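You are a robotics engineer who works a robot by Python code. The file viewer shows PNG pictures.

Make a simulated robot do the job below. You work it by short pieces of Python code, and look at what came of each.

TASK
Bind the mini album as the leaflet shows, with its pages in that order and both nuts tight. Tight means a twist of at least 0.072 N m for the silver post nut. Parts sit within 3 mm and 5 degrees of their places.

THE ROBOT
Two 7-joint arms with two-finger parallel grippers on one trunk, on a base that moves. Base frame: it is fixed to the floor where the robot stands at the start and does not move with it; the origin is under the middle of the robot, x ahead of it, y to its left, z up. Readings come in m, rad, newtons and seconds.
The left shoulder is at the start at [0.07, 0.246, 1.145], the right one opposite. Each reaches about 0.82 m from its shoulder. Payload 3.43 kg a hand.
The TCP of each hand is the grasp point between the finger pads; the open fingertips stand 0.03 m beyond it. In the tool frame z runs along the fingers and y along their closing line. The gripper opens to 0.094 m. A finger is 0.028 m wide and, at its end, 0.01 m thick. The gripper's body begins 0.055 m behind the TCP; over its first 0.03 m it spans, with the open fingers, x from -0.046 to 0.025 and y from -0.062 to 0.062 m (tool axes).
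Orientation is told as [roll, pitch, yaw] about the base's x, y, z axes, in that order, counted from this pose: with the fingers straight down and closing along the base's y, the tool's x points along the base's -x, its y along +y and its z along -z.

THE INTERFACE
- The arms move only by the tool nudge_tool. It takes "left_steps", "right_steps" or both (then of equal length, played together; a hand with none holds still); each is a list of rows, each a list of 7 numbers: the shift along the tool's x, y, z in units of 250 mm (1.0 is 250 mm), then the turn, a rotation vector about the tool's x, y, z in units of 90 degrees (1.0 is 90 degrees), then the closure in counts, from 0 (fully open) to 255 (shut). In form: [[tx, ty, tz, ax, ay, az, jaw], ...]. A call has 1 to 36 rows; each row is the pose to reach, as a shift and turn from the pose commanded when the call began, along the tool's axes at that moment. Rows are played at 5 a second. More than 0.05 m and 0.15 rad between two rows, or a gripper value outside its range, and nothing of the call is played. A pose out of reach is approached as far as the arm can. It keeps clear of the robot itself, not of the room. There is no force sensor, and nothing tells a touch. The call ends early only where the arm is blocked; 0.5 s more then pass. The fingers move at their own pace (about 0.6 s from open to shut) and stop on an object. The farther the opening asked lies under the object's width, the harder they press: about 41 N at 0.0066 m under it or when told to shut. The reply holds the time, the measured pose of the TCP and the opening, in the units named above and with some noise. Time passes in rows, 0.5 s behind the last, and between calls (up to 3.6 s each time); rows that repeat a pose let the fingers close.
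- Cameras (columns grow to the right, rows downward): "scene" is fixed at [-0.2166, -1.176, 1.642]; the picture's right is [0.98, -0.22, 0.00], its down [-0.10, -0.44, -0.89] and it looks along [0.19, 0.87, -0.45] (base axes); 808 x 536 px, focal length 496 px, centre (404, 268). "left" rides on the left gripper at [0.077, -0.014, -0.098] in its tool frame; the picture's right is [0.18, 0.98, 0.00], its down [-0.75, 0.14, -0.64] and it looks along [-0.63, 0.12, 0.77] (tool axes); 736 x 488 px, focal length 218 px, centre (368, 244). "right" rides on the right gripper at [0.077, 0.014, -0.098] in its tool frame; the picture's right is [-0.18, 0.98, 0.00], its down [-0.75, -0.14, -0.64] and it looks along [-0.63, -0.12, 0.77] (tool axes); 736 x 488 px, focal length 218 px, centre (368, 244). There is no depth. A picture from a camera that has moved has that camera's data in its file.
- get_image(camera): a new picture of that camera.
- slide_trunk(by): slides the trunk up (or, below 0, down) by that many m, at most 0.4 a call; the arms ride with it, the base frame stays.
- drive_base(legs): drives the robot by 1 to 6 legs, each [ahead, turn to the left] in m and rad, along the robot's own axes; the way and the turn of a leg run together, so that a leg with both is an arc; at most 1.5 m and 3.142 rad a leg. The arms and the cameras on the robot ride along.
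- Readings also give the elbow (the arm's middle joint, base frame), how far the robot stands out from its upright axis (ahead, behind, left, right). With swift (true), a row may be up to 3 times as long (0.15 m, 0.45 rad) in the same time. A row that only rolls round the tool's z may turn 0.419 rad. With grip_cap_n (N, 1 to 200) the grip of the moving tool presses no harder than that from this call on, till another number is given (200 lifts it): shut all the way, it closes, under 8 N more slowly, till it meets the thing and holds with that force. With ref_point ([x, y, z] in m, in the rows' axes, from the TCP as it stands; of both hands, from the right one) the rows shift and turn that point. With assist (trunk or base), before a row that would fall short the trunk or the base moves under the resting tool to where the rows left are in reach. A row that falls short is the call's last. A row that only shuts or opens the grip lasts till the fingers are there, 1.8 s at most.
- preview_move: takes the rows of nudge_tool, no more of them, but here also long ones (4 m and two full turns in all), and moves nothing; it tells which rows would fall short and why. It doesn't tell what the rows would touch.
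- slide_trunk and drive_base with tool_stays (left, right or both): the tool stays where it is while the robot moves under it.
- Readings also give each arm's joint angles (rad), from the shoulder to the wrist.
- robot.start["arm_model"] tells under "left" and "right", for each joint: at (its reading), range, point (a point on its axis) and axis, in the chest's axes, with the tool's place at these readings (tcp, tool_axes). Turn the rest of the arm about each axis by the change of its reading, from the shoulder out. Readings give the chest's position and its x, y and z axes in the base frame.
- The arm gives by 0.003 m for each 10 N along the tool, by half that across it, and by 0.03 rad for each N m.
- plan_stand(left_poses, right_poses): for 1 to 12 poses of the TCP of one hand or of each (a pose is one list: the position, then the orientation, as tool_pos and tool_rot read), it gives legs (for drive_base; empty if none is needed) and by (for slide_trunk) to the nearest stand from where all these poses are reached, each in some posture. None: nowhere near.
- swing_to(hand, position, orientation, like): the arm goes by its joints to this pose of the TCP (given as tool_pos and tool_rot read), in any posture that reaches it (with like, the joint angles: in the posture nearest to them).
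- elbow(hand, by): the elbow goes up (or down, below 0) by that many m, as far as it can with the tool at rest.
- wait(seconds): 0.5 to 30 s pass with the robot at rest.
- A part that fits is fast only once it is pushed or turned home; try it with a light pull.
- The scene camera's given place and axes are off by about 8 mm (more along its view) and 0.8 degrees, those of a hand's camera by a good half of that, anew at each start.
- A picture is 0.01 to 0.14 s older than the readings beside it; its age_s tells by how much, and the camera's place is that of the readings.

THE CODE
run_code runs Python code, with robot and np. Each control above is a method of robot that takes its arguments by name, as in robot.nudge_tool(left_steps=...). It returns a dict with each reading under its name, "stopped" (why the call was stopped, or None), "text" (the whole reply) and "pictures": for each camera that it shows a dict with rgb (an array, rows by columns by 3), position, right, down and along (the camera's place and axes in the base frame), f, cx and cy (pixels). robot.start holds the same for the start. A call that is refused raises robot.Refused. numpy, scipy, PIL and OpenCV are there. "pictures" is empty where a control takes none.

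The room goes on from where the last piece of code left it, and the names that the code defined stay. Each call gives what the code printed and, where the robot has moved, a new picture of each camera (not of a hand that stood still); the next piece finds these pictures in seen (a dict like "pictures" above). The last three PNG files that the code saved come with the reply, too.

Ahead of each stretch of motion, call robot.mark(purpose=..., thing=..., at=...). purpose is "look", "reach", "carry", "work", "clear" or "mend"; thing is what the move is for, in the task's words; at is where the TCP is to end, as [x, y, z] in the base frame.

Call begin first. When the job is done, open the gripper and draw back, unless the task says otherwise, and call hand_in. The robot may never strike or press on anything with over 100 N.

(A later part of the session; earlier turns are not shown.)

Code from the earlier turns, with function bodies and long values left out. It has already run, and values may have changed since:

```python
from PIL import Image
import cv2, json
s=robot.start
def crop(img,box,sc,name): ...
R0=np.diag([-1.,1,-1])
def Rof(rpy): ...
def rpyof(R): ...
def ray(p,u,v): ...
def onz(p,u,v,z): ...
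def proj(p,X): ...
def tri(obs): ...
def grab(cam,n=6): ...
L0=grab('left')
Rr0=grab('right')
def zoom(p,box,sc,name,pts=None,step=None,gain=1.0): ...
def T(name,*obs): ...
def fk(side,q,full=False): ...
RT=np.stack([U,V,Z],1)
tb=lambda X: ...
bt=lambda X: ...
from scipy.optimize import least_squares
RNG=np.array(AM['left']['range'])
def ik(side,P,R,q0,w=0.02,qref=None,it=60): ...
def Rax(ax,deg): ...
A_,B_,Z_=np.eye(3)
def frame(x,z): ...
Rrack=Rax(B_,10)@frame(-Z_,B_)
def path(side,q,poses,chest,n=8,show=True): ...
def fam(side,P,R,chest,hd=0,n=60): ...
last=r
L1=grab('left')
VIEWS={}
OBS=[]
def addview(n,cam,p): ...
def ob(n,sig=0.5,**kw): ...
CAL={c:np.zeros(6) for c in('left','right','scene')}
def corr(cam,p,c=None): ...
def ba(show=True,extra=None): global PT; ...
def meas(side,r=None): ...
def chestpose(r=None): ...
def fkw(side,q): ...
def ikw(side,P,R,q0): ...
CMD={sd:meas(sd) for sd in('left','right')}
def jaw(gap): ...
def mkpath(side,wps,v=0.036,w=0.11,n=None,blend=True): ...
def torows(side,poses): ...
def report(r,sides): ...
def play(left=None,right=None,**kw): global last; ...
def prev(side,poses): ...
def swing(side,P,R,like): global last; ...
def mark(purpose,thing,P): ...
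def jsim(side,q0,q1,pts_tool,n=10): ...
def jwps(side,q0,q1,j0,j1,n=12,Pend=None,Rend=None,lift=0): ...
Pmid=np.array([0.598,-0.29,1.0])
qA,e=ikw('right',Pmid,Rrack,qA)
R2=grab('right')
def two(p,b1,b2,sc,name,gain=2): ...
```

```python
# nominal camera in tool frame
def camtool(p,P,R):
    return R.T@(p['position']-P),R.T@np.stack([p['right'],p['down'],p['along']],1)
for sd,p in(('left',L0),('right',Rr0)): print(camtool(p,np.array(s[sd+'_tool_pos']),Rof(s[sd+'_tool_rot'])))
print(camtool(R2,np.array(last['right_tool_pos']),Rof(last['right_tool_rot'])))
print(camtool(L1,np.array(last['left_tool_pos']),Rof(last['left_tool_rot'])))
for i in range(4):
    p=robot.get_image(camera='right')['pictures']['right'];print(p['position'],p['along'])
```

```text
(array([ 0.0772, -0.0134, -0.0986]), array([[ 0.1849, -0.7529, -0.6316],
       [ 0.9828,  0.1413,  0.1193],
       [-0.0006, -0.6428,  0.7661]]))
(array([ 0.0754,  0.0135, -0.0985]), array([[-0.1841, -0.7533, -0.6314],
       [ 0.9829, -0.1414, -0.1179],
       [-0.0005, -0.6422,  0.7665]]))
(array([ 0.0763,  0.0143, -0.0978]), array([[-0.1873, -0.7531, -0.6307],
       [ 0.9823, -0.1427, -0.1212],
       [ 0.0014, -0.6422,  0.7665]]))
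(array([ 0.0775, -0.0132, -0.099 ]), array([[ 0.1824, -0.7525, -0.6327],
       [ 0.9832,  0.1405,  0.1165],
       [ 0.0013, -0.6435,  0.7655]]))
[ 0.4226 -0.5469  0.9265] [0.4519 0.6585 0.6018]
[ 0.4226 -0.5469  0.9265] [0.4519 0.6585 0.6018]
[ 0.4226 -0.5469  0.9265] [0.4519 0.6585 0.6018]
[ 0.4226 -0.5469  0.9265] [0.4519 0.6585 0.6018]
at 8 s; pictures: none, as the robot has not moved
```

```python
def nomcam(side):
    sg=1 if side=='right' else -1;ya=np.radians(10.65)*sg;t=np.radians(40)
    rad=np.array([np.cos(ya),np.sin(ya),0]);al=-np.sin(t)*rad+np.cos(t)*Z_;dn=-np.cos(t)*rad-np.sin(t)*Z_
    return dict(position=np.array([0.0767,0.0141*sg,-0.0983]),right=np.cross(dn,al),down=dn,along=al,f=217.7,cx=368.,cy=244.)
NC={sd:nomcam(sd) for sd in('left','right')}
def toolof(side,p):
    """tool pose in table coords from the picture's own camera data"""
    n=NC[side];Rc=np.stack([p['right'],p['down'],p['along']],1);u_,_,vt=np.linalg.svd(Rc);Rc=u_@vt
    R=Rc@np.stack([n['right'],n['down'],n['along']],1).T
    return tb(p['position']-R@n['position']),RT.T@R
FO={'right':[(296.3,201),(311.8,234),(449,174),(447.7,212),(228.3,326.5),(288.3,320.3),(452.7,301.7),(529.7,293.8)],
    'left':[(291.3,177),(293.2,214),(450.8,205.8),(434.8,239.2),(210.8,319.8),(298.7,327.3),(481.2,344.3),(545.8,351)]}
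G0=np.array([0.013,0.0469,0.03,0.025,0.037,0.019,-0.064,-0.064]);GS=np.array([0.002,0.0005,0.0007,0.002,.01,.01,.01,.01])
def fpts(g):
    w,h,zt,xs,y1,y2,z1,z2=g
    return np.array([(w,-h,zt),(-w,-h,zt),(w,h,zt),(-w,h,zt),(xs,-y1,z1),(xs,-y2,z2),(xs,y2,z2),(xs,y1,z1)])
GF=G0.copy();VD={}
def ba(show=True,extra=None,sp=0.0003,sr=0.0008):
    global PT,GF
    from collections import Counter
    from scipy.sparse import lil_matrix
    cnt=Counter(o[1] for o in OBS);names=[k for k in cnt if cnt[k]>1];idx={k:i for i,k in enumerate(names)}
    vs=list(VIEWS);cams=list(CAL);nb=26+6*len(vs)
    X0=np.array([tri([(corr(*VIEWS[o[0]]),*o[2]) for o in OBS if o[1]==k])[0] for k in names])
    per={v:[o for o in OBS if o[0]==v and o[1] in idx] for v in vs}
    pre={v:([idx[o[1]] for o in per[v]],np.array([o[2] for o in per[v]]),np.array([o[3] for o in per[v]])[:,None]) for v in vs if per[v]}
    def res(x):
        out=[(x[18:26]-G0)/GS];X=x[nb:].reshape(-1,3)
        for i,c in enumerate(cams):
            k=2 if c=='scene' else 1
            out+=[x[6*i:6*i+3]/(0.004*k),x[6*i+3:6*i+6]/(0.007*k)]
            if c in FO: out.append(((proj(corr(c,NC[c],x[6*i:6*i+6]),fpts(x[18:26]))-np.array(FO[c]))/0.6).ravel())
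        for j,v in enumerate(vs):
            cam,p=VIEWS[v];i=cams.index(cam);d=x[26+6*j:32+6*j]
            out+=[d[:3]/sp,d[3:]/sr]
            if per[v]:
                ii,uv,sg=pre[v];out.append(((proj(corr(cam,p,x[6*i:6*i+6]+d),X[ii])-uv)/sg).ravel())
        if extra: out.append(extra({k:X[i] for k,i in idx.items()}))
        return np.concatenate(out)
    x0=np.r_[np.concatenate([CAL[c] for c in cams]),GF,np.zeros(6*len(vs)),X0.ravel()]
    so=least_squares(res,x0,loss='soft_l1',x_scale=0.003,max_nfev=25);x=so.x
    for i,c in enumerate(cams):CAL[c]=x[6*i:6*i+6]
    GF=x[18:26];X=x[nb:].reshape(-1,3);PT={k:X[i] for k,i in idx.items()}
    for j,v in enumerate(vs):VD[v]=x[26+6*j:32+6*j]
    sd=np.sqrt(np.diag(np.linalg.pinv(so.jac.T@so.jac)))
    for i,c in enumerate(cams):print(c,np.round(CAL[c]*1000,1),'sd',np.round(sd[6*i:6*i+6]*1000,1))
    print('finger',GF,[np.round(np.linalg.norm(proj(corr(c,NC[c]),fpts(GF))-FO[c],axis=1),1) for c in FO])
    print({v:np.round(VD[v]*1000,1).tolist() for v in vs})
    if show:
        for k in names:
            if show is True or k in show:
                print(f'{k:6s}',tb(PT[k]),{o[0]:round(float(np.linalg.norm(proj(corr(*VIEWS[o[0]],CAL[VIEWS[o[0]][0]]+VD[o[0]]),PT[k])-o[2])),1) for o in OBS if o[1]==k})
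OBS[:]=[o for o in OBS if o[1] not in('gtl',)]
ob('R2',1.0,vtr=(241,214),gtr=(273,184),ptr=(314.8,168),ytr=(413.5,128.3),btr=(471.5,105),str=(538,79.8),btl=(427.3,86.7),ytl=(394.3,101.5))
ba()
print(toolof('right',R2),meas('right'),CMD['right'])
```

```text
left [-2.3 -2.4 10.9 -2.7  3.5 -2.2] sd [0.3 0.5 0.8 2.6 1.7 1.4]
right [-3.9  1.6  4.5 -0.6  2.9  2.9] sd [0.2 0.5 0.9 2.6 1.4 1.5]
scene [ 2.3  8.1 -2.5  6.3  7.  -0.4] sd [4.5 4.5 4.7 3.5 2.9 5.8]
finger [ 0.0134  0.0482  0.0302  0.0239  0.04    0.022  -0.0636 -0.0635] [array([0.6, 0.6, 0.5, 0.4, 0.4, 0.4, 0. , 0.2]), array([0.3, 2.5, 0.6, 0.8, 0.3, 0.1, 0.4, 0.2])]
{'L0': [0.1, 0.1, 0.0, -0.8, 0.1, 0.4], 'L1': [-0.1, -0.4, -0.0, 0.7, -0.2, -0.4], 'R0': [0.1, -0.2, 0.0, 1.1, 0.1, -0.3], 'R1': [0.0, 0.9, -0.1, -1.0, 0.1, 0.5], 'S': [0.0, 0.0, -0.0, 0.0, 0.0, -0.0], 'R2': [-0.1, 0.0, 0.0, -0.0, -0.2, -0.1]}
bnr    [0.4237 0.3396 0.8051] {'L0': 0.0, 'R0': 0.0}
bnl    [0.4235 0.5493 0.8045] {'L0': 0.3, 'R0': 0.0, 'L1': 0.2}
bfl    [0.6624 0.5508 0.8053] {'L0': 0.6, 'R0': 0.3, 'L1': 0.2, 'S': 0.3}
bfr    [0.6618 0.3408 0.8048] {'L0': 0.2, 'L1': 0.1, 'S': 0.2}
cnr    [ 0.5722 -0.0024  0.7995] {'L0': 0.0, 'R0': 0.1, 'L1': 0.0}
cnl    [0.5708 0.1773 0.8001] {'L0': 0.3, 'L1': 0.2, 'R1': 0.1}
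cfr    [ 0.732  -0.0017  0.8002] {'L0': 0.1, 'L1': 0.1}
lnr    [0.5769 0.0027 0.8024] {'L0': 0.3, 'R0': 0.1, 'L1': 0.2}
lnl    [0.577  0.1476 0.8007] {'L0': 0.1, 'R0': 0.6, 'L1': 0.8, 'R1': 0.3}
ytl    [ 0.5578 -0.0492  0.9789] {'L0': 0.0, 'L1': 0.1, 'S': 0.5, 'R2': 0.9}
otl    [ 0.6013 -0.0506  0.9775] {'L0': 0.1, 'L1': 0.1, 'S': 0.4}
vtl    [ 0.7319 -0.0457  0.9921] {'L0': 0.3, 'L1': 0.2, 'S': 0.3}
btl    [ 0.5147 -0.0501  0.9786] {'L0': 0.2, 'S': 0.6, 'R2': 0.9}
stl    [ 0.4711 -0.0501  0.9786] {'L0': 0.1, 'R0': 0.1, 'R1': 0.5, 'S': 2.1}
rfl    [ 0.7316 -0.0408  0.8052] {'L0': 0.2, 'L1': 0.3}
s1n    [0.4711 0.3694 0.8202] {'L0': 0.1, 'R0': 0.1, 'L1': 0.1}
s2n    [0.4698 0.4134 0.8203] {'L0': 0.0, 'R0': 0.1, 'L1': 0.0}
s3n    [0.4696 0.4614 0.8199] {'L0': 0.1, 'R0': 0.2, 'L1': 0.0}
s1f    [0.555  0.3689 0.8212] {'L0': 0.0, 'L1': 0.0}
s2f    [0.5538 0.4106 0.8203] {'L0': 0.1, 'R0': 0.1, 'L1': 0.0}
s3f    [0.5536 0.4614 0.8199] {'L0': 0.0, 'R0': 0.1, 'L1': 0.0}
s4f    [0.5629 0.5141 0.8198] {'L0': 0.0, 'R0': 0.1, 'L1': 0.0}
n1     [0.62   0.3936 0.8196] {'L0': 0.0, 'L1': 0.0, 'S': 0.4}
n2     [0.6309 0.456  0.8196] {'L0': 0.1, 'L1': 0.1, 'S': 0.2}
s4n    [0.479  0.5179 0.8202] {'R0': 0.2, 'L1': 0.0}
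pnb    [0.609  0.1642 0.8027] {'R0': 0.5, 'L1': 0.0, 'R1': 0.3}
pnt    [0.6092 0.1642 0.839 ] {'R0': 0.2, 'L1': 0.2, 'R1': 0.3, 'S': 0.2}
rnr    [ 0.4179 -0.2087  0.8066] {'R0': 0.6, 'R1': 0.6, 'S': 0.2}
rnl    [ 0.4183 -0.0414  0.8054] {'R0': 0.2, 'R1': 0.2, 'S': 0.1}
pft    [0.6938 0.165  0.8382] {'L1': 0.4, 'R1': 0.4}
pfb    [0.6937 0.164  0.8025] {'L1': 0.2, 'R1': 0.2}
vtr    [ 0.7312 -0.2063  0.9923] {'L1': 0.2, 'S': 0.6, 'R2': 0.5}
ptr    [ 0.643  -0.2019  0.979 ] {'L1': 0.0, 'S': 0.0, 'R2': 0.1}
gtr    [ 0.6855 -0.2012  0.9788] {'L1': 0.1, 'S': 0.9, 'R2': 0.4}
str    [ 0.4702 -0.2015  0.9795] {'R1': 0.1, 'S': 0.1, 'R2': 0.2}
btr    [ 0.5138 -0.2021  0.9786] {'R1': 0.0, 'S': 0.2, 'R2': 0.1}
ytr    [ 0.5564 -0.2022  0.9784] {'R1': 0.3, 'S': 0.3, 'R2': 0.4}
(array([ 0.5981, -0.2913,  0.9996]), array([[-0.1734, -0.9848, -0.0003],
       [ 0.0002, -0.0003,  1.    ],
       [-0.9848,  0.1734,  0.0003]])) (array([ 0.5979, -0.2918,  0.9994]), array([[-0.1709, -0.9853, -0.0012],
       [ 0.0012, -0.0015,  1.    ],
       [-0.9853,  0.1709,  0.0014]])) (array([ 0.598, -0.29 ,  1.   ]), array([[-0.1736, -0.9848,  0.    ],
       [ 0.    ,  0.    ,  1.    ],
       [-0.9848,  0.1736,  0.    ]]))
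at 8 s; pictures: none, as the robot has not moved
```

```python
def ct(cam,p):
    """corrected camera in table coords"""
    q=corr(cam,p)
    for k in('position','right','down','along'):q[k]=tb(q[k])
    return q
def onp(q,u,v,P0,n):
    o,d=ray(q,u,v);n=np.array(n,float);return o+d*((np.array(P0)-o)@n)/(d@n)
q=ct('right',R2)
for nm,a,b in[('orange back',(331.5,0),(363,160.5)),('pink back',(255.7,0),(314.3,168)),('yellow front',(409.8,0),(414.4,128)),('yellow back',(406.5,0),(412.2,127)),('blue front',(484.5,0),(472.7,105)),('blue back',(481.5,0),(470.3,105))]:
    A=onp(q,*a,[0,-0.202,0],B_);B=onp(q,*b,[0,-0.202,0],B_);print(nm,A,B,np.degrees(np.arctan2(B[0]-A[0],B[2]-A[2])))
print('photo corners',onp(q,315.7,138.7,[0.643-.003,0,0.979],Rrack[:,1]),onp(q,274.7,156,[0.6855-.003,0,0.979],Rrack[:,1]))
```

```text
orange back [ 0.5854 -0.202   0.8969] [ 0.6018 -0.202   0.9877] 10.241015927794326
pink back [ 0.6259 -0.202   0.8817] [ 0.6432 -0.202   0.9788] 10.098694913703506
yellow front [ 0.5434 -0.202   0.9127] [ 0.5558 -0.202   0.9787] 10.615212333632622
yellow back [ 0.5452 -0.202   0.912 ] [ 0.5572 -0.202   0.9774] 10.418731243446027
blue front [ 0.5033 -0.202   0.9278] [ 0.5129 -0.202   0.9789] 10.589910063256461
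blue back [ 0.505  -0.202   0.9272] [ 0.5145 -0.202   0.9782] 10.610970623721276
photo corners [ 0.637  -0.1795  0.9622] [ 0.6795 -0.1806  0.9617]
at 8 s; pictures: none, as the robot has not moved
```

```python
Rrack=Rax(B_,10.3)@frame(-Z_,B_)
CMD['left']=toolof('left',grab('left',1))
print(CMD['left'])
Pg=np.array([0.5963,-0.2145,0.9628])
pr=mkpath('right',[(Pg+[0,-0.045,0.003],Rrack,jaw(.026)),(Pg+[0,-0.025,0],None,jaw(.024)),(Pg,None,None)],n=14)
pl=mkpath('left',[([0.53,0.345,0.95],R0,jaw(.04)),([0.513,0.369,0.885],R0,jaw(.036))],n=14)
mark('reach','orange page and first spacer',Pg)
play(left=pl,right=pr)
L2=grab('left');R3=grab('right')
```

```text
(array([0.6011, 0.1519, 1.1642]), array([[-0.9999,  0.0172, -0.0001],
       [ 0.0172,  0.9999,  0.0011],
       [ 0.0001,  0.0011, -1.    ]]))
["left joints allow a turn about the tool's z of: [4.189, -3.84]", "right joints allow a turn about the tool's z of: [4.712, -1.571]"]
left P [0.5139 0.3681 0.8855] dP mm [ 0.9 -0.9  0.5] dR mrad [-3.  2.  0.] gap 0.0367 q [ 2.72  0.7  -0.09  2.22 -0.89 -0.77  0.79] elbow [0.32  0.466 1.328]
right P [ 0.5965 -0.2151  0.9633] dP mm [ 0.2 -0.6  0.5] dR mrad [ 3. -1.  3.] gap 0.024 q [ 1.72  1.18  0.87  1.58  0.7  -1.53 -1.54] elbow [ 0.322 -0.474  1.142]
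t 11.1 chest [0.1266 0.0367 1.14  ]
at 11 s; pictures: scene, right, left
```

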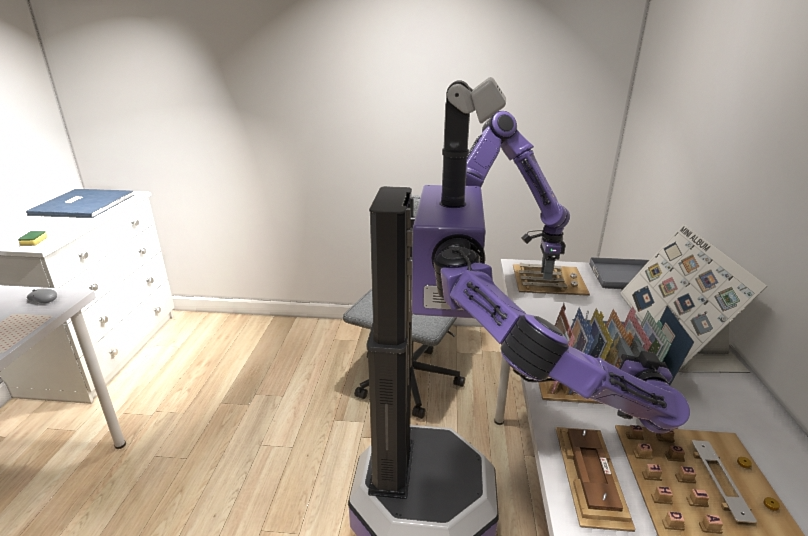

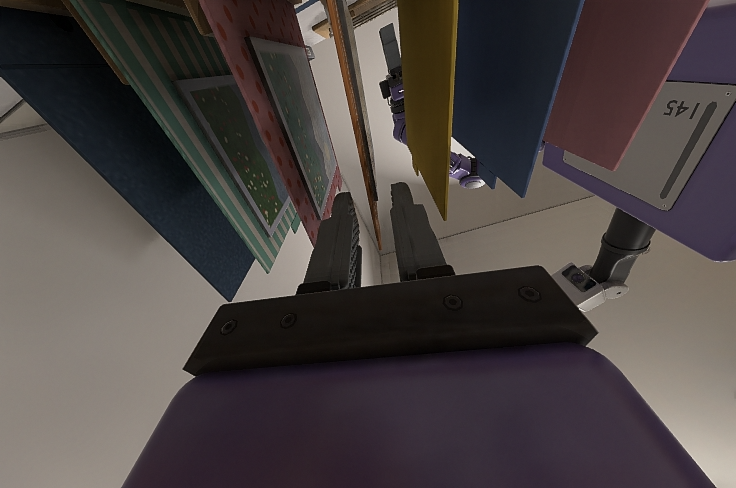

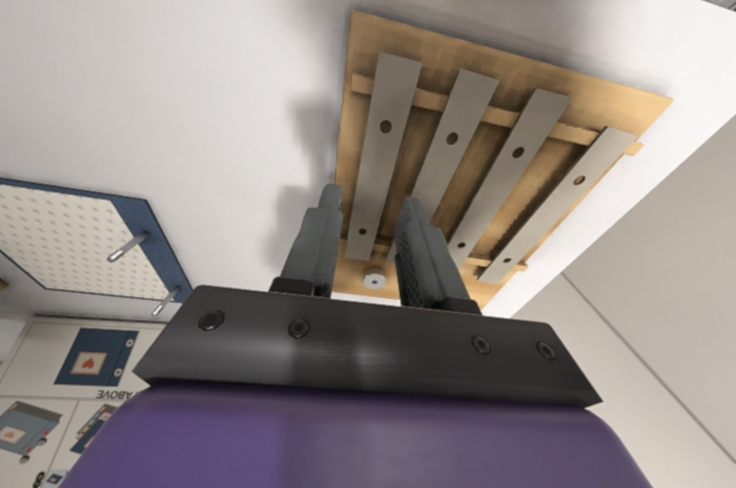

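```python
addview('L2','left',L2);addview('R3','right',R3)
zoom(R3,(240,120,540,310),4.5,'a.png',gain=1.9,pts=[proj(corr('right',R3),PT[k]) for k in('gtr','ptr','ytr','btr','str')])
zoom(L2,(330,0,690,300),3.8,'b.png',gain=1.2,pts=[proj(corr('left',L2),PT[k]) for k in('s1n','s1f','s2n','s3n','s3f','s4n','s4f','n1','bnr','bnl')])
zoom(L2,(90,185,210,325),8,'c.png',gain=1.3,pts=[proj(corr('left',L2),PT[k]) for k in('pnt','pnb','pft','pfb','cnl','lnl')])
print(toolof('left',L2),toolof('right',R3))
```

```text
(array([0.512 , 0.3678, 0.8847]), array([[-1.    ,  0.0001, -0.0023],
       [ 0.0001,  1.    , -0.0041],
       [ 0.0023, -0.0041, -1.    ]])) (array([ 0.5977, -0.2128,  0.9639]), array([[-0.1751, -0.9845, -0.0027],
       [ 0.0011, -0.0029,  1.    ],
       [-0.9845,  0.1751,  0.0016]]))
at 11 s; pictures: a.png, b.png, c.png
```

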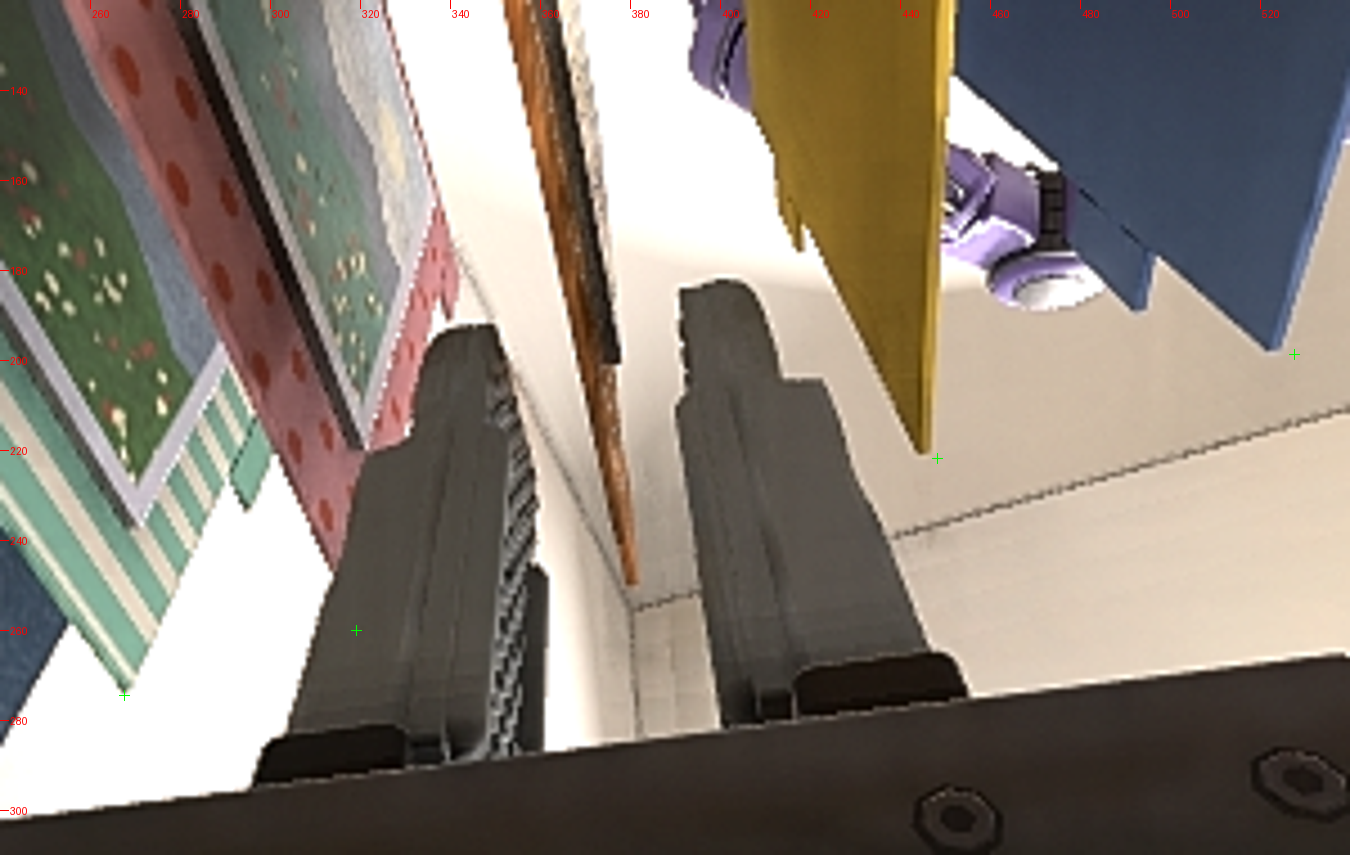

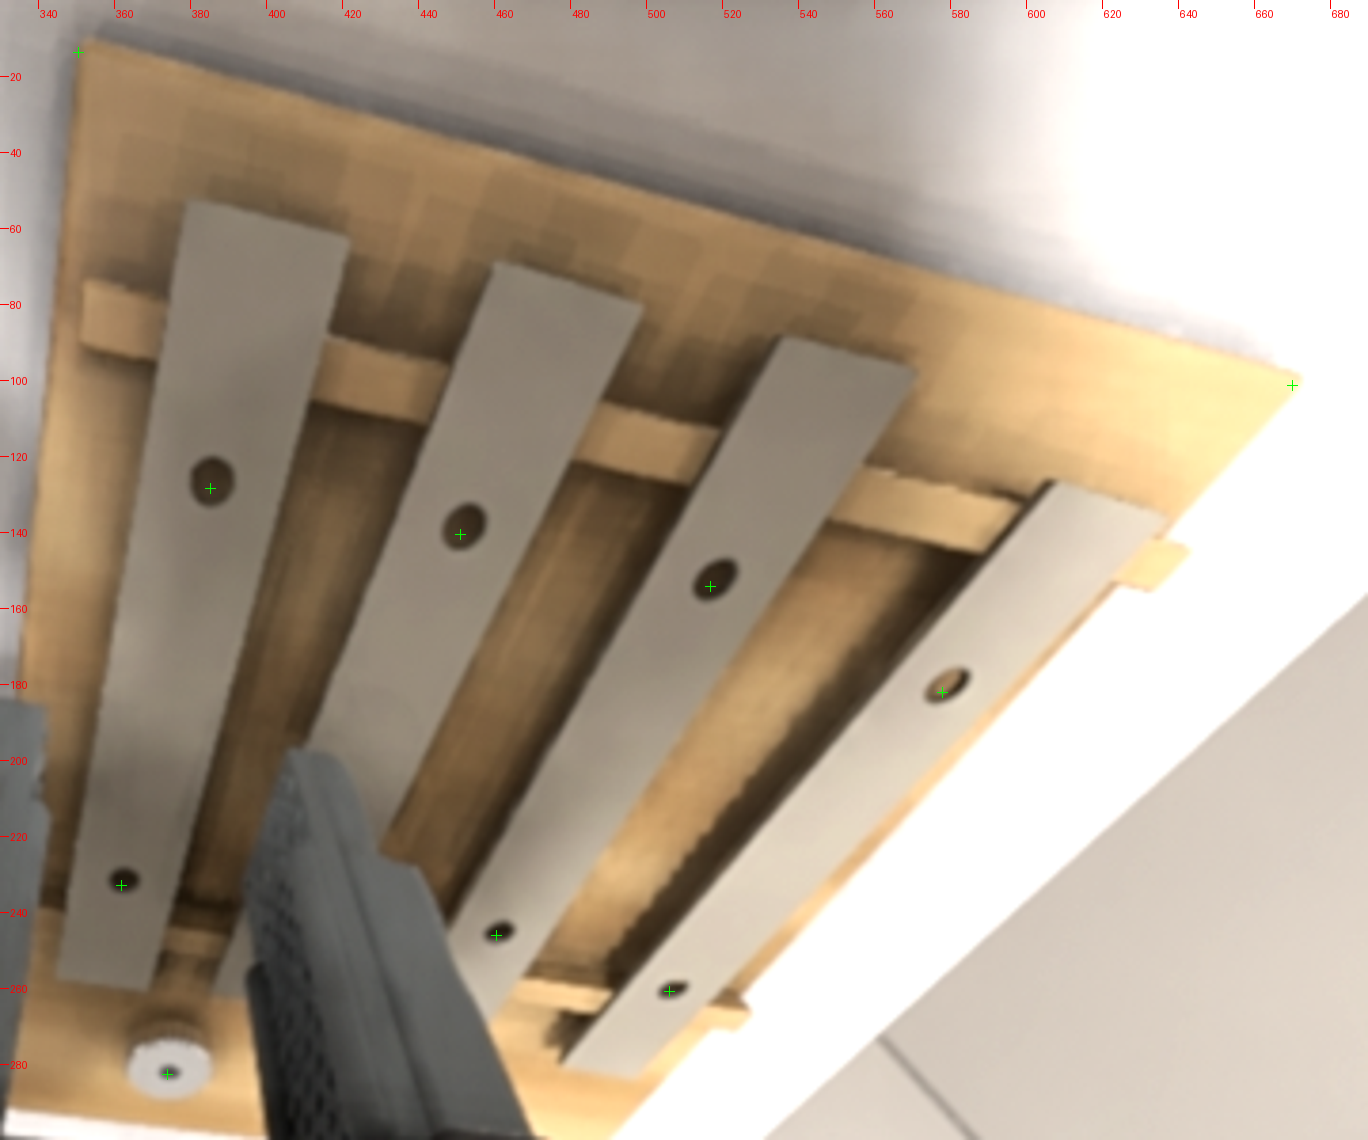

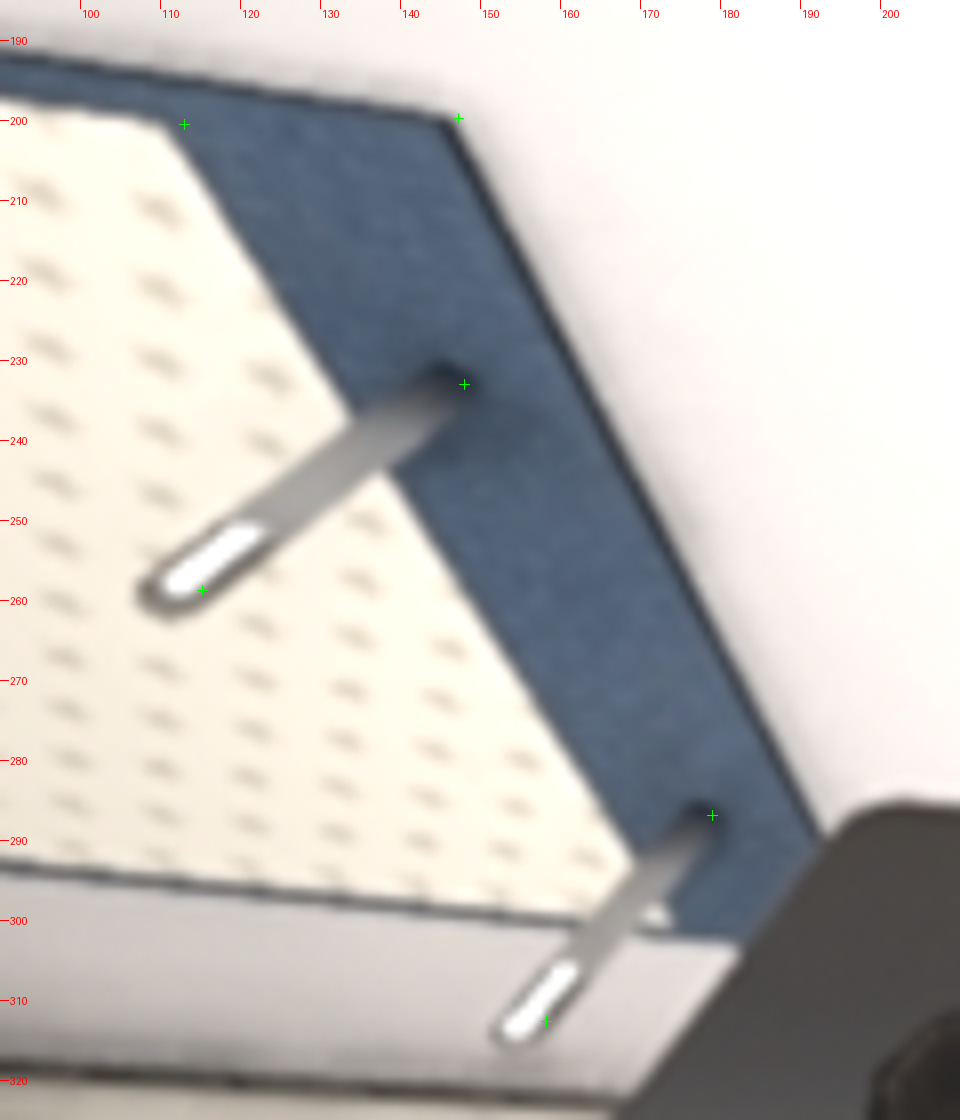

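```python
from scipy import ndimage as ndi
def rect(q,P0,e1,e2,half,res=0.0001,img=None):
    """rectified patch on a plane: columns along e1, rows along e2"""
    h1,h2=(half,half) if np.isscalar(half) else half
    x=np.arange(-h1,h1,res)+res/2;y=np.arange(-h2,h2,res)+res/2
    X=np.array(P0)+x[None,:,None]*np.array(e1)+y[:,None,None]*np.array(e2)
    uv=proj(q,X)-0.5
    return cv2.remap((q['rgb'] if img is None else img).astype(np.float32),uv[...,0].astype(np.float32),uv[...,1].astype(np.float32),cv2.INTER_CUBIC),x,y
def holefit(q,P0,e1=A_,e2=B_,r0=0.0033,search=0.002,ret=False):
    """fit a circle to the strongest closed edge near P0 in the plane; returns centre, radius, rms"""
    res=0.0001;im,x,y=rect(q,P0,e1,e2,r0+search+0.003,res)
    im=ndi.gaussian_filter(im,(1.5,1.5,0));gx=ndi.sobel(im,1);gy=ndi.sobel(im,0)
    th=np.linspace(0,2*np.pi,48,endpoint=False);c,s_=np.cos(th),np.sin(th)
    def samp(cx,cy,r):
        ii=((np.asarray(cy)[...,None]+np.asarray(r)[...,None]*s_-y[0])/res);jj=((np.asarray(cx)[...,None]+np.asarray(r)[...,None]*c-x[0])/res)
        g=0
        for k in range(3):g=g+(ndi.map_coordinates(gx[...,k],[ii,jj],order=1)*c+ndi.map_coordinates(gy[...,k],[ii,jj],order=1)*s_)**2
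        return np.sqrt(g)
    gs=np.arange(-search,search+1e-9,0.0002);CX,CY=np.meshgrid(gs,gs)
    sc=np.sqrt(samp(CX,CY,CX*0+r0)).mean(-1);i=np.unravel_index(sc.argmax(),sc.shape);p=np.array([CX[i],CY[i],r0])
    for it in range(2):
        rs=p[2]+np.arange(-0.0009,0.00091,0.00005);g=samp(rs*0+p[0],rs*0+p[1],rs);rb=rs[g.argmax(0)]
        px=p[0]+rb*c;py=p[1]+rb*s_
        so=least_squares(lambda v:(np.hypot(px-v[0],py-v[1])-v[2])/0.0001,p,loss='soft_l1',x_scale=1e-3);p=so.x
    return np.array(P0)+p[0]*np.array(e1)+p[1]*np.array(e2),p[2],np.sqrt(np.mean(so.fun**2))*0.0001
q=ct('left',L2);o={}
for k in('s1n','s1f','s2n','s3n','s3f','s4n','s4f'):
    C,r_,e=holefit(q,tb(PT[k]));o[k]=proj(q,C);print(k,C,'D %.2f'%(2000*r_),'rms %.2f'%(e*1000),o[k])
ob('L2',.25,**o)
ob('L2',.7,n1=(374.5,282),bnr=(352,10.5),bnl=(672.5,98.8),cnl=(146.5,199.5),lnl=(110.5,200.5),pnb=(145.7,233),pft=(154.3,313.7),pfb=(177.5,287.3),pnt=(110.7,259.3))
ob('R3',.8,gtr=(267.7,273.7),ytr=(445.5,220.7),btr=(523,198),btl=(452,137))
ba(sp=0.0008,sr=0.002,show=['s1n','s1f','s2n','s2f','s3n','s3f','s4n','s4f','n1','n2','pnb','pnt','pfb','pft','cnl','cnr','cfr','bnr','gtr','ytr','btr','ptr','vtr'])
def cv(v):
    cam,p=VIEWS[v];q=corr(cam,p,CAL[cam]+VD.get(v,np.zeros(6)))
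    for k in('position','right','down','along'):q[k]=tb(q[k])
    return q
def toolv(v):
    cam,p=VIEWS[v];return toolof(cam,corr(cam,p,VD[v]))
for v in('L2','R3'):print(v,toolv(v))
q=cv('L2');z=tb(PT['s1n'])[2]
print('spacer corners',[onp(q,u,v,[0,0,z],Z_) for u,v in[(379.3,52),(422,62.3),(369,261),(345,257)]])
```

```text
s1n [0.4701 0.3694 0.8202] D 7.32 rms 0.10 [385.8275 126.8964]
s1f [0.5534 0.3693 0.8212] D 6.57 rms 0.22 [362.76   231.5914]
s2n [0.4687 0.4135 0.8203] D 7.24 rms 0.09 [452.0976 138.7674]
s3n [0.4684 0.4615 0.8199] D 6.99 rms 0.12 [518.2194 152.648 ]
s3f [0.5523 0.4618 0.8199] D 6.32 rms 0.32 [461.7086 245.1565]
s4n [0.4777 0.5176 0.8202] D 7.18 rms 0.16 [579.1834 180.4355]
s4f [0.5623 0.5144 0.8198] D 6.19 rms 0.29 [507.0096 260.5312]
left [-2.6 -1.8 10.  -0.7  5.  -2.1] sd [0.3 0.6 1.  2.7 1.9 1.6]
right [-3.9  2.2  3.5  0.3  3.1  2.2] sd [0.2 0.6 1.1 2.8 1.8 1.5]
scene [ 5.   9.3 -5.2  8.   4.4  0.9] sd [4.8 4.7 5.3 3.9 3.4 6.2]
finger [ 0.0135  0.0484  0.0298  0.0236  0.0404  0.0222 -0.0643 -0.0642] [array([0.5, 0.7, 0.4, 0.4, 0.3, 0.4, 0.1, 0.1]), array([0.3, 2.6, 0.5, 0.7, 0.2, 0.1, 0.3, 0.1])]
{'L0': [0.3, 0.1, -0.2, -0.8, -0.0, 0.6], 'L1': [-0.2, -0.7, 0.1, 0.9, -0.3, -0.8], 'R0': [0.3, -0.3, 0.1, 1.6, 0.7, -0.4], 'R1': [0.1, 0.9, -0.5, -1.5, 0.7, 0.7], 'S': [0.0, 0.1, -0.0, 0.1, 0.1, 0.0], 'R2': [-0.4, -0.2, 0.7, -0.4, -0.6, -0.2], 'L2': [-0.2, -0.0, 0.3, 0.0, 0.3, 0.4], 'R3': [0.2, 0.2, -0.7, 0.5, -0.1, -0.5]}
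bnr    [0.4221 0.3398 0.806 ] {'L0': 0.2, 'R0': 0.2, 'L2': 0.2}
cnr    [ 0.571  -0.0022  0.8006] {'L0': 0.0, 'R0': 0.2, 'L1': 0.1}
cnl    [0.5696 0.1776 0.8015] {'L0': 0.1, 'L1': 0.4, 'R1': 0.2, 'L2': 0.1}
cfr    [ 0.731  -0.0016  0.8003] {'L0': 0.1, 'L1': 0.1}
s1n    [0.4697 0.3692 0.8215] {'L0': 0.1, 'R0': 0.0, 'L1': 0.0, 'L2': 0.0}
s2n    [0.4684 0.4132 0.8214] {'L0': 0.0, 'R0': 0.1, 'L1': 0.0, 'L2': 0.0}
s3n    [0.4681 0.4612 0.821 ] {'L0': 0.0, 'R0': 0.2, 'L1': 0.0, 'L2': 0.0}
s1f    [0.5537 0.3693 0.8211] {'L0': 0.2, 'L1': 0.0, 'L2': 0.0}
s2f    [0.5524 0.4105 0.8212] {'L0': 0.1, 'R0': 0.1, 'L1': 0.1}
s3f    [0.5521 0.4617 0.8205] {'L0': 0.1, 'R0': 0.1, 'L1': 0.1, 'L2': 0.1}
s4f    [0.5613 0.5135 0.8214] {'L0': 0.1, 'R0': 0.1, 'L1': 0.1, 'L2': 0.0}
n1     [0.6186 0.3936 0.8202] {'L0': 0.1, 'L1': 0.0, 'S': 0.3, 'L2': 0.1}
n2     [0.6294 0.4559 0.8205] {'L0': 0.1, 'L1': 0.1, 'S': 0.1}
s4n    [0.4774 0.5178 0.8209] {'R0': 0.2, 'L1': 0.2, 'L2': 0.1}
pnb    [0.6074 0.164  0.8048] {'R0': 0.3, 'L1': 0.1, 'R1': 0.2, 'L2': 0.0}
pnt    [0.6073 0.1636 0.8417] {'R0': 0.3, 'L1': 0.4, 'R1': 0.2, 'S': 0.4, 'L2': 0.2}
pft    [0.6911 0.1642 0.8414] {'L1': 0.6, 'R1': 0.4, 'L2': 0.2}
pfb    [0.692  0.164  0.8044] {'L1': 0.2, 'R1': 0.2, 'L2': 0.0}
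vtr    [ 0.7313 -0.207   0.9921] {'L1': 0.2, 'S': 0.5, 'R2': 0.3}
ptr    [ 0.6429 -0.2027  0.9787] {'L1': 0.1, 'S': 0.2, 'R2': 0.3}
gtr    [ 0.6854 -0.202   0.9785] {'L1': 0.2, 'S': 1.1, 'R2': 0.6, 'R3': 0.1}
btr    [ 0.5144 -0.2018  0.9783] {'R1': 0.2, 'S': 0.3, 'R2': 0.6, 'R3': 0.4}
ytr    [ 0.557  -0.2018  0.9782] {'R1': 0.2, 'S': 0.1, 'R2': 0.6, 'R3': 0.3}
L2 (array([0.5122, 0.3677, 0.8844]), array([[-1.    ,  0.0002, -0.0024],
       [ 0.0002,  1.    , -0.0037],
       [ 0.0024, -0.0037, -1.    ]]))
R3 (array([ 0.5974, -0.2135,  0.9637]), array([[-0.1748, -0.9846, -0.0024],
       [ 0.0006, -0.0026,  1.    ],
       [-0.9846,  0.1748,  0.001 ]]))
spacer corners [array([0.436 , 0.3573, 0.8215]), array([0.4357, 0.3808, 0.8215]), array([0.5874, 0.3814, 0.8215]), array([0.5865, 0.3577, 0.8215])]
at 11 s; pictures: none, as the robot has not moved
```

```python
qt=corr('right',NC['right'])
for uv in[(352,120),(364.5,180),(378.8,249.5),(381.5,249.5)]: print(uv,onp(qt,*uv,[0,0,0.0125],Z_))
print('photo corner',onp(qt,376,200.5,[0,0,0.034],Z_))
def linedist(q,u,v,P,d=Z_):
    o,r_=ray(q,u,v);n=np.cross(r_,d);n/=np.linalg.norm(n);return (o-P)@n
q=cv('L2');Pn=tb(PT['pnt'])
# profile across the near post
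for zz in(0.822,0.828,0.834):
    Pc=np.array([Pn[0],Pn[1],zz]);e1=np.cross(Pc-q['position'],Z_);e1/=np.linalg.norm(e1)
    im,x,y=rect(q,Pc,e1,Z_,(0.006,0.001),0.0001);g=im.mean((0,2));d=np.gradient(ndi.gaussian_filter1d(g,1))
    print(zz,x[np.argmin(d[:45])]*1000,x[75+np.argmax(d[75:])]*1000)
q=cv('R1')
for zz in(0.822,0.828,0.834):
    Pc=np.array([Pn[0],Pn[1],zz]);e1=np.cross(Pc-q['position'],Z_);e1/=np.linalg.norm(e1)
    im,x,y=rect(q,Pc,e1,Z_,(0.006,0.001),0.0001);g=im.mean((0,2));d=np.gradient(ndi.gaussian_filter1d(g,1))
    print(zz,x[np.argmin(d[:45])]*1000,x[75+np.argmax(d[75:])]*1000)
```

```text
(352, 120) [ 0.0552 -0.0007  0.0125]
(364.5, 180) [ 0.0268 -0.0007  0.0125]
(378.8, 249.5) [-0.0229 -0.0007  0.0125]
(381.5, 249.5) [-0.0233  0.001   0.0125]
photo corner [0.002  0.0021 0.034 ]
0.822 -3.149999999999993 2.2500000000000213
0.828 -3.149999999999993 2.2500000000000213
0.834 -3.0499999999999923 2.5500000000000216
0.822 -2.449999999999991 3.250000000000024
0.828 -2.449999999999991 2.9500000000000224
0.834 -2.6499999999999915 2.850000000000023
at 11 s; pictures: none, as the robot has not moved
```

```python
def Rpl(th=10,ps=2,yaw=0): return Rax(Z_,yaw)@Rax(B_,ps)@Rax(A_,-th)@frame(B_,A_)
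def box(x0,x1,y0,y1,z0,z1,n=4):
    return np.array([(x,y,z) for x in np.linspace(x0,x1,n) for y in np.linspace(y0,y1,2 if y1-y0<.02 else n) for z in np.linspace(z0,z1,n)])
PAGE=box(-0.026,0.168,-.002,.005,0.012,0.175,8)
HAND=np.vstack([box(-.014,.014,-.015,.015,-.055,.03),box(-.046,.025,-.052,.052,-.11,-.055),box(.06,.095,-.003,.031,-.118,-.08,3),box(-.048,.048,-.048,.048,-.24,-.11)])
def dbox(X,lo,hi):
    d=np.maximum(np.maximum(np.array(lo)-X,X-np.array(hi)),0);return np.linalg.norm(d,axis=1).min()
def clear(X):
    rack=min(dbox(X,[0.418,-0.209,0.79],[0.732,-0.041,0.812]),dbox(X,[0.432,-0.203,0.79],[0.72,-0.049,0.87]),dbox(X,[0.448,-0.203,0.87],[0.735,-0.049,0.93]),dbox(X,[0.46,-0.207,0.93],[0.735,-0.046,0.993]))
    Y=X[(X[:,1]>-0.06)&(X[:,1]<0.37)&(X[:,2]<1.09)]
    leaf=((0.752+(Y[:,2]-0.8)*0.68-Y[:,0])*0.827).min() if len(Y) else 1
    Y=X[X[:,0]>0.375];tab=(Y[:,2]-0.798).min() if len(Y) else 1
    return np.round([rack,leaf,tab],3)
def armpts(pts):
    out=[]
    for a,b,r_ in((pts[3],pts[5],0.048),):
        for t in np.linspace(0,1,8):
            c=a+(b-a)*t;rr=0.07 if t==0 else r_
            out+=[c+rr*np.array(d)/np.linalg.norm(d) for d in[(1,0,0),(0,0,-1),(1,0,-1),(0,1,0),(0,-1,0),(1,1,0),(1,-1,0)]]
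    return np.array(out)
def swsim(side,q0,q1,load=None,n=12):
    for t in np.linspace(0,1,n+1):
        P,R,pts=fkw(side,np.array(q0)*(1-t)+np.array(q1)*t)
        print(round(t,2),np.round(P,3),'z',np.round(R[:,2],2),'x',np.round(R[:,0],2),'hand',clear(HAND@R.T+P),'load',None if load is None else (clear(load@R.T+P),np.round((load@R.T+P).max(0)[1],2)),'arm',clear(armpts(pts))[[0,2]])
Plift=Pg-Rrack[:,0]*0.20
qL,e=ikw('right',Plift,Rrack,last['right_joint angles']);print(Plift,qL,e)
Ppl=np.array([0.5615,0.0236,0.875])
qP,e=ikw('right',Ppl,Rpl(),[0.2,0.5,1.95,2.03,-1.52,1.45,-0.69]);print(qP,e,fkw('right',qP)[2][3]);swsim('right',qP,qP,PAGE,1)
for Pov in([0.57,0.04,0.95],[0.58,0.04,1.03]):
    qO,e=ikw('right',Pov,Rpl(),qP);print(Pov,qO,e,fkw('right',qO)[2][3]);swsim('right',qL,qO,PAGE)
```

```text
[ 0.6321 -0.2145  1.1596] [ 2.1043  1.2076  0.9625  1.5877  0.6552 -1.5149 -1.0593] 4.234060093478116e-07
[ 0.1993  0.3743  1.9255  1.9871 -1.6078  1.4917 -0.75  ] 1.3632420635346135e-05 [ 0.2567 -0.2917  0.8681]
0.0 [0.562 0.024 0.875] z [ 1.    0.   -0.03] x [-0.01  0.98 -0.17] hand [0.017 0.165 0.023] load (array([0.047, 0.035, 0.04 ]), np.float64(0.19)) arm [0.041 0.048]
1.0 [0.562 0.024 0.875] z [ 1.    0.   -0.03] x [-0.01  0.98 -0.17] hand [0.017 0.165 0.023] load (array([0.047, 0.035, 0.04 ]), np.float64(0.19)) arm [0.041 0.048]
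[0.57, 0.04, 0.95] [ 0.2319  0.2708  1.9937  2.1048 -1.5228  1.5297 -1.011 ] 5.021516414793773e-07 [ 0.2693 -0.2633  0.8644]
0.0 [ 0.632 -0.215  1.16 ] z [0. 1. 0.] x [-0.18 -0.   -0.98] hand [0.114 1.    0.268] load (array([0.001, 0.231, 0.196]), np.float64(-0.04)) arm [0.224 0.314]
0.08 [ 0.653 -0.165  1.102] z [ 0.06  0.99 -0.11] x [-0.32 -0.09 -0.94] hand [0.053 1.    0.222] load (array([0.   , 0.185, 0.125]), np.float64(0.01)) arm [0.163 0.277]
0.17 [ 0.664 -0.116  1.044] z [ 0.11  0.97 -0.21] x [-0.41 -0.15 -0.9 ] hand [0.    1.    0.176] load (array([0.   , 0.144, 0.057]), np.float64(0.06)) arm [0.101 0.238]
0.25 [ 0.666 -0.069  0.99 ] z [ 0.16  0.95 -0.28] x [-0.47 -0.17 -0.86] hand [0.    0.154 0.131] load (array([ 0.   ,  0.11 , -0.003]), np.float64(0.1)) arm [0.041 0.197]
0.33 [ 0.659 -0.022  0.947] z [ 0.23  0.92 -0.31] x [-0.51 -0.16 -0.85] hand [0.    0.134 0.092] load (array([ 0.002,  0.084, -0.049]), np.float64(0.15)) arm [0.   0.16]
0.42 [0.647 0.022 0.916] z [ 0.3  0.9 -0.3] x [-0.52 -0.11 -0.84] hand [0.    0.125 0.061] load (array([ 0.058,  0.069, -0.078]), np.float64(0.19)) arm [0.    0.128]
0.5 [0.632 0.063 0.9  ] z [ 0.39  0.88 -0.26] x [-0.53 -0.01 -0.85] hand [0.    0.128 0.041] load (array([ 0.112,  0.065, -0.086]), np.float64(0.22)) arm [0.    0.103]
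0.58 [0.617 0.096 0.899] z [ 0.5   0.85 -0.18] x [-0.53  0.14 -0.84] hand [0.    0.138 0.034] load (array([ 0.148,  0.069, -0.071]), np.float64(0.27)) arm [0.    0.087]
0.67 [0.604 0.116 0.91 ] z [ 0.62  0.78 -0.08] x [-0.51  0.32 -0.8 ] hand [0.    0.154 0.041] load (array([ 0.162,  0.079, -0.038]), np.float64(0.31)) arm [0.    0.079]
0.75 [0.595 0.122 0.927] z [0.75 0.66 0.01] x [-0.46  0.53 -0.71] hand [0.    0.171 0.059] load (array([0.161, 0.088, 0.008]), np.float64(0.33)) arm [0.   0.08]
0.83 [0.588 0.109 0.943] z [0.88 0.48 0.06] x [-0.37  0.74 -0.57] hand [0.006 0.185 0.065] load (array([0.141, 0.091, 0.049]), np.float64(0.32)) arm [0.002 0.061]
0.92 [0.581 0.081 0.953] z [0.97 0.25 0.05] x [-0.22  0.9  -0.38] hand [0.03  0.194 0.083] load (array([0.106, 0.085, 0.089]), np.float64(0.28)) arm [0.028 0.077]
1.0 [0.57 0.04 0.95] z [ 1.   -0.   -0.03] x [-0.01  0.98 -0.17] hand [0.033 0.2   0.098] load (array([0.06 , 0.07 , 0.115]), np.float64(0.21)) arm [0.052 0.098]
[0.58, 0.04, 1.03] [ 0.2924  0.1558  2.0861  2.2108 -1.424   1.5952 -1.2913] 1.018627244127241e-07 [ 0.2897 -0.2317  0.8666]
0.0 [ 0.632 -0.215  1.16 ] z [0. 1. 0.] x [-0.18 -0.   -0.98] hand [0.114 1.    0.268] load (array([0.001, 0.231, 0.196]), np.float64(-0.04)) arm [0.224 0.314]
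0.08 [ 0.652 -0.157  1.109] z [ 0.05  0.99 -0.1 ] x [-0.29 -0.08 -0.95] hand [0.05  1.    0.228] load (array([0.   , 0.188, 0.132]), np.float64(0.02)) arm [0.163 0.282]
0.17 [ 0.66  -0.1    1.057] z [ 0.09  0.98 -0.19] x [-0.36 -0.15 -0.92] hand [0.    1.    0.186] load (array([0.   , 0.15 , 0.071]), np.float64(0.08)) arm [0.095 0.247]
0.25 [ 0.658 -0.045  1.012] z [ 0.13  0.96 -0.24] x [-0.4  -0.17 -0.9 ] hand [0.    0.172 0.146] load (array([0.   , 0.121, 0.019]), np.float64(0.13)) arm [0.027 0.212]
0.33 [0.649 0.009 0.977] z [ 0.19  0.95 -0.26] x [-0.41 -0.16 -0.9 ] hand [0.    0.153 0.113] load (array([ 0.034,  0.102, -0.018]), np.float64(0.18)) arm [0.   0.18]
0.42 [0.634 0.059 0.956] z [ 0.26  0.94 -0.23] x [-0.41 -0.11 -0.9 ] hand [0.    0.153 0.09 ] load (array([ 0.092,  0.095, -0.035]), np.float64(0.23)) arm [0.    0.155]
0.5 [0.616 0.102 0.952] z [ 0.35  0.92 -0.17] x [-0.41 -0.01 -0.91] hand [0.    0.168 0.08 ] load (array([ 0.153,  0.1  , -0.029]), np.float64(0.27)) arm [0.    0.138]
0.58 [0.6   0.135 0.963] z [ 0.46  0.88 -0.07] x [-0.41  0.14 -0.9 ] hand [0.    0.189 0.084] load (array([0.187, 0.114, 0.001]), np.float64(0.32)) arm [0.   0.13]
0.67 [0.589 0.152 0.985] z [0.59 0.81 0.04] x [-0.4   0.33 -0.85] hand [0.   0.21 0.1 ] load (array([0.198, 0.131, 0.043]), np.float64(0.35)) arm [0.    0.108]
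0.75 [0.583 0.15  1.011] z [0.73 0.67 0.12] x [-0.37  0.54 -0.75] hand [0.007 0.228 0.116] load (array([0.192, 0.143, 0.086]), np.float64(0.36)) arm [0.    0.074]
0.83 [0.583 0.128 1.031] z [0.86 0.48 0.15] x [-0.31  0.74 -0.6 ] hand [0.025 0.238 0.13 ] load (array([0.168, 0.145, 0.133]), np.float64(0.34)) arm [0.011 0.064]
0.92 [0.584 0.089 1.039] z [0.96 0.25 0.1 ] x [-0.19  0.9  -0.39] hand [0.038 0.24  0.158] load (array([0.127, 0.132, 0.174]), np.float64(0.29)) arm [0.033 0.038]
1.0 [0.58 0.04 1.03] z [ 1.   -0.   -0.03] x [-0.01  0.98 -0.17] hand [0.03  0.237 0.178] load (array([0.069, 0.107, 0.195]), np.float64(0.21)) arm [0.051 0.132]
at 11 s; pictures: none, as the robot has not moved
```

```python
c0,Rc0=chestpose()
def sweep(side,P,R,q0,c,steps=25):
    """self-motion family through q0"""
    Pc=Rc0.T@(np.array(P)-c);Rl=Rc0.T@R;out=[]
    q0,e=ik(side,Pc,Rl,q0)
    if e>1e-3:return out
    for sg in(1,-1):
        q=q0.copy();prevn=None
        for k in range(steps):
            p,Rt,pts,ax=fk(side,q,True);J=np.vstack([np.cross(ax,p-pts).T,ax.T]);n=np.linalg.svd(J)[2][-1]
            if prevn is None:n=n*sg*np.sign(n[0])
            elif n@prevn<0:n=-n
            prevn=n;mg=np.minimum(q-RNG[:,0],RNG[:,1]-q).min()
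            if k>0 or sg==1:out.append((q.copy(),pts@Rc0.T+c,mg))
            q2=q+0.12*n
            if (q2<RNG[:,0]+.02).any() or (q2>RNG[:,1]-.02).any():break
            q,e=ik(side,Pc,Rl,q2)
            if e>1e-3:break
    out.sort(key=lambda o:o[0][0]);return out
for zc in(1.05,1.14,1.2,1.25):
  for Pz in(0.87,0.95,1.05):
    c=np.array([c0[0],c0[1],zc]);f=sweep('right',[0.5615,0.0236,Pz],Rpl(),[0.44,0.58,1.74,2.03,2.64,-1.66,-2.82],c)
    if f:
        b=max(f,key=lambda o:o[2]);print(zc,Pz,len(f),np.round(b[0],2),'el',np.round(b[1][3],2),'mg',round(b[2],2),clear(armpts(b[1])),'el range',np.round(f[0][1][3],2),np.round(f[-1][1][3],2))
    else:print(zc,Pz,None)
```

```text
1.05 0.87 None
1.05 0.95 None
1.05 1.05 None
1.14 0.87 7 [ 0.48  0.43  1.66  1.97  2.68 -1.76 -2.79] el [ 0.32 -0.31  0.9 ] mg 0.19 [0.03  0.31  0.045] el range [ 0.27 -0.3   0.87] [ 0.35 -0.31  0.91]
1.14 0.95 1 [ 0.51  0.42  1.77  2.17  2.8  -1.83 -2.98] el [ 0.33 -0.31  0.9 ] mg 0.02 [0.041 0.355 0.055] el range [ 0.33 -0.31  0.9 ] [ 0.33 -0.31  0.9 ]
1.14 1.05 None
1.2 0.87 14 [ 0.4   0.4   1.67  1.79  2.52 -1.67 -2.69] el [ 0.3  -0.3   0.94] mg 0.31 [0.038 0.31  0.045] el range [ 0.2  -0.26  0.91] [ 0.36 -0.3   0.98]
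1.2 0.95 6 [ 0.49  0.44  1.68  2.03  2.71 -1.78 -2.83] el [ 0.32 -0.31  0.96] mg 0.16 [0.05  0.355 0.125] el range [ 0.29 -0.3   0.94] [ 0.35 -0.31  0.98]
1.2 1.05 None
1.25 0.87 23 [ 0.37  0.35  1.65  1.61  2.45 -1.63 -2.57] el [ 0.3  -0.28  0.99] mg 0.41 [0.043 0.31  0.045] el range [ 0.11 -0.16  0.97] [ 0.35 -0.28  1.02]
1.25 0.95 10 [ 0.41  0.42  1.69  1.89  2.57 -1.69 -2.76] el [ 0.3 -0.3  1. ] mg 0.24 [0.055 0.355 0.125] el range [ 0.24 -0.28  0.97] [ 0.35 -0.3   1.03]
1.25 1.05 2 [ 0.5   0.43  1.76  2.14  2.78 -1.81 -2.96] el [ 0.33 -0.31  1.01] mg 0.04 [0.069 0.412 0.164] el range [ 0.33 -0.31  1.01] [ 0.34 -0.31  1.02]
at 11 s; pictures: none, as the robot has not moved
```

```python
def fkc(side,q,c):
    P,R,pts,_=fk(side,q,True);return c+Rc0@P,Rc0@R,pts@Rc0.T+c
def ikc(side,P,R,q0,c): return ik(side,Rc0.T@(np.array(P)-c),Rc0.T@R,q0)
def best(side,P,R,q0,c):
    f=sweep(side,P,R,q0,c)
    return max(f,key=lambda o:o[2]) if f else None
def simrows(side,poses,q,c,load=None,show=2):
    """follow poses with a limit-avoiding IK, as a stand-in for the robot's own"""
    mid=RNG.mean(1);hw=(RNG[:,1]-RNG[:,0])/2;q=np.array(q,float)
    for i,(P,R,j) in enumerate(poses):
        for k in range(3):
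            p,Rt,pts,ax=fk(side,q,True);J=np.vstack([np.cross(ax,p-pts).T,ax.T]);n=np.linalg.svd(J)[2][-1]
            g=-((q-mid)/hw)**7/hw;q=q+n*np.clip(n@g*0.5,-.04,.04)
            q,e=ikc(side,P,R,q,c)
        pts=fkc(side,q,c)[2]
        if i%show==0 or i==len(poses)-1 or e>1e-3:
            print(i,np.round(P,3),np.round(q,2),'e%.3f'%e,'hand',clear(HAND@R.T+P),'load',None if load is None else clear(load@R.T+P),'arm',clear(armpts(pts))[[0,2]],'el',np.round(pts[3],2))
    return q
cH=np.array([c0[0],c0[1],1.23])
qL,e=ikc('right',Plift,Rrack,qL,cH);print(qL)
b=best('right',[0.5615,0.0236,0.90],Rpl(),[0.4,0.4,1.67,1.79,2.52,-1.67,-2.69],cH);print(b[0])
for t in np.linspace(0,1,9):
    P,R,pts=fkc('right',qL*(1-t)+b[0]*t,cH);print(np.round(P,3),'z',np.round(R[:,2],2),'x',np.round(R[:,0],2),np.round(pts[5],2))
```

```text
[ 1.9327  1.1777  0.9122  1.5637  0.6898 -1.5285 -1.276 ]
[ 0.3982  0.399   1.6709  1.7915  2.5264 -1.6674 -2.6923]
[ 0.632 -0.215  1.16 ] z [0. 1. 0.] x [-0.18 -0.   -0.98] [ 0.63 -0.4   1.16]
[ 0.628 -0.163  1.152] z [-0.04  0.97  0.23] x [-0.19  0.21 -0.96] [ 0.64 -0.35  1.11]
[ 0.626 -0.119  1.141] z [-0.    0.89  0.45] x [-0.22  0.44 -0.87] [ 0.63 -0.29  1.06]
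[ 0.625 -0.084  1.125] z [0.12 0.76 0.63] x [-0.24  0.64 -0.73] [ 0.6  -0.23  1.  ]
[ 0.626 -0.056  1.1  ] z [0.32 0.6  0.74] x [-0.24  0.8  -0.55] [ 0.57 -0.17  0.96]
[ 0.625 -0.034  1.064] z [0.55 0.42 0.72] x [-0.19  0.91 -0.38] [ 0.52 -0.11  0.93]
[ 0.618 -0.016  1.017] z [0.78 0.24 0.57] x [-0.11  0.96 -0.26] [ 0.47 -0.06  0.91]
[0.598 0.002 0.96 ] z [0.95 0.1  0.31] x [-0.04  0.98 -0.19] [ 0.42 -0.02  0.9 ]
[0.562 0.024 0.9  ] z [ 1.    0.   -0.03] x [-0.01  0.98 -0.17] [0.37 0.02 0.91]
at 11 s; pictures: none, as the robot has not moved
```

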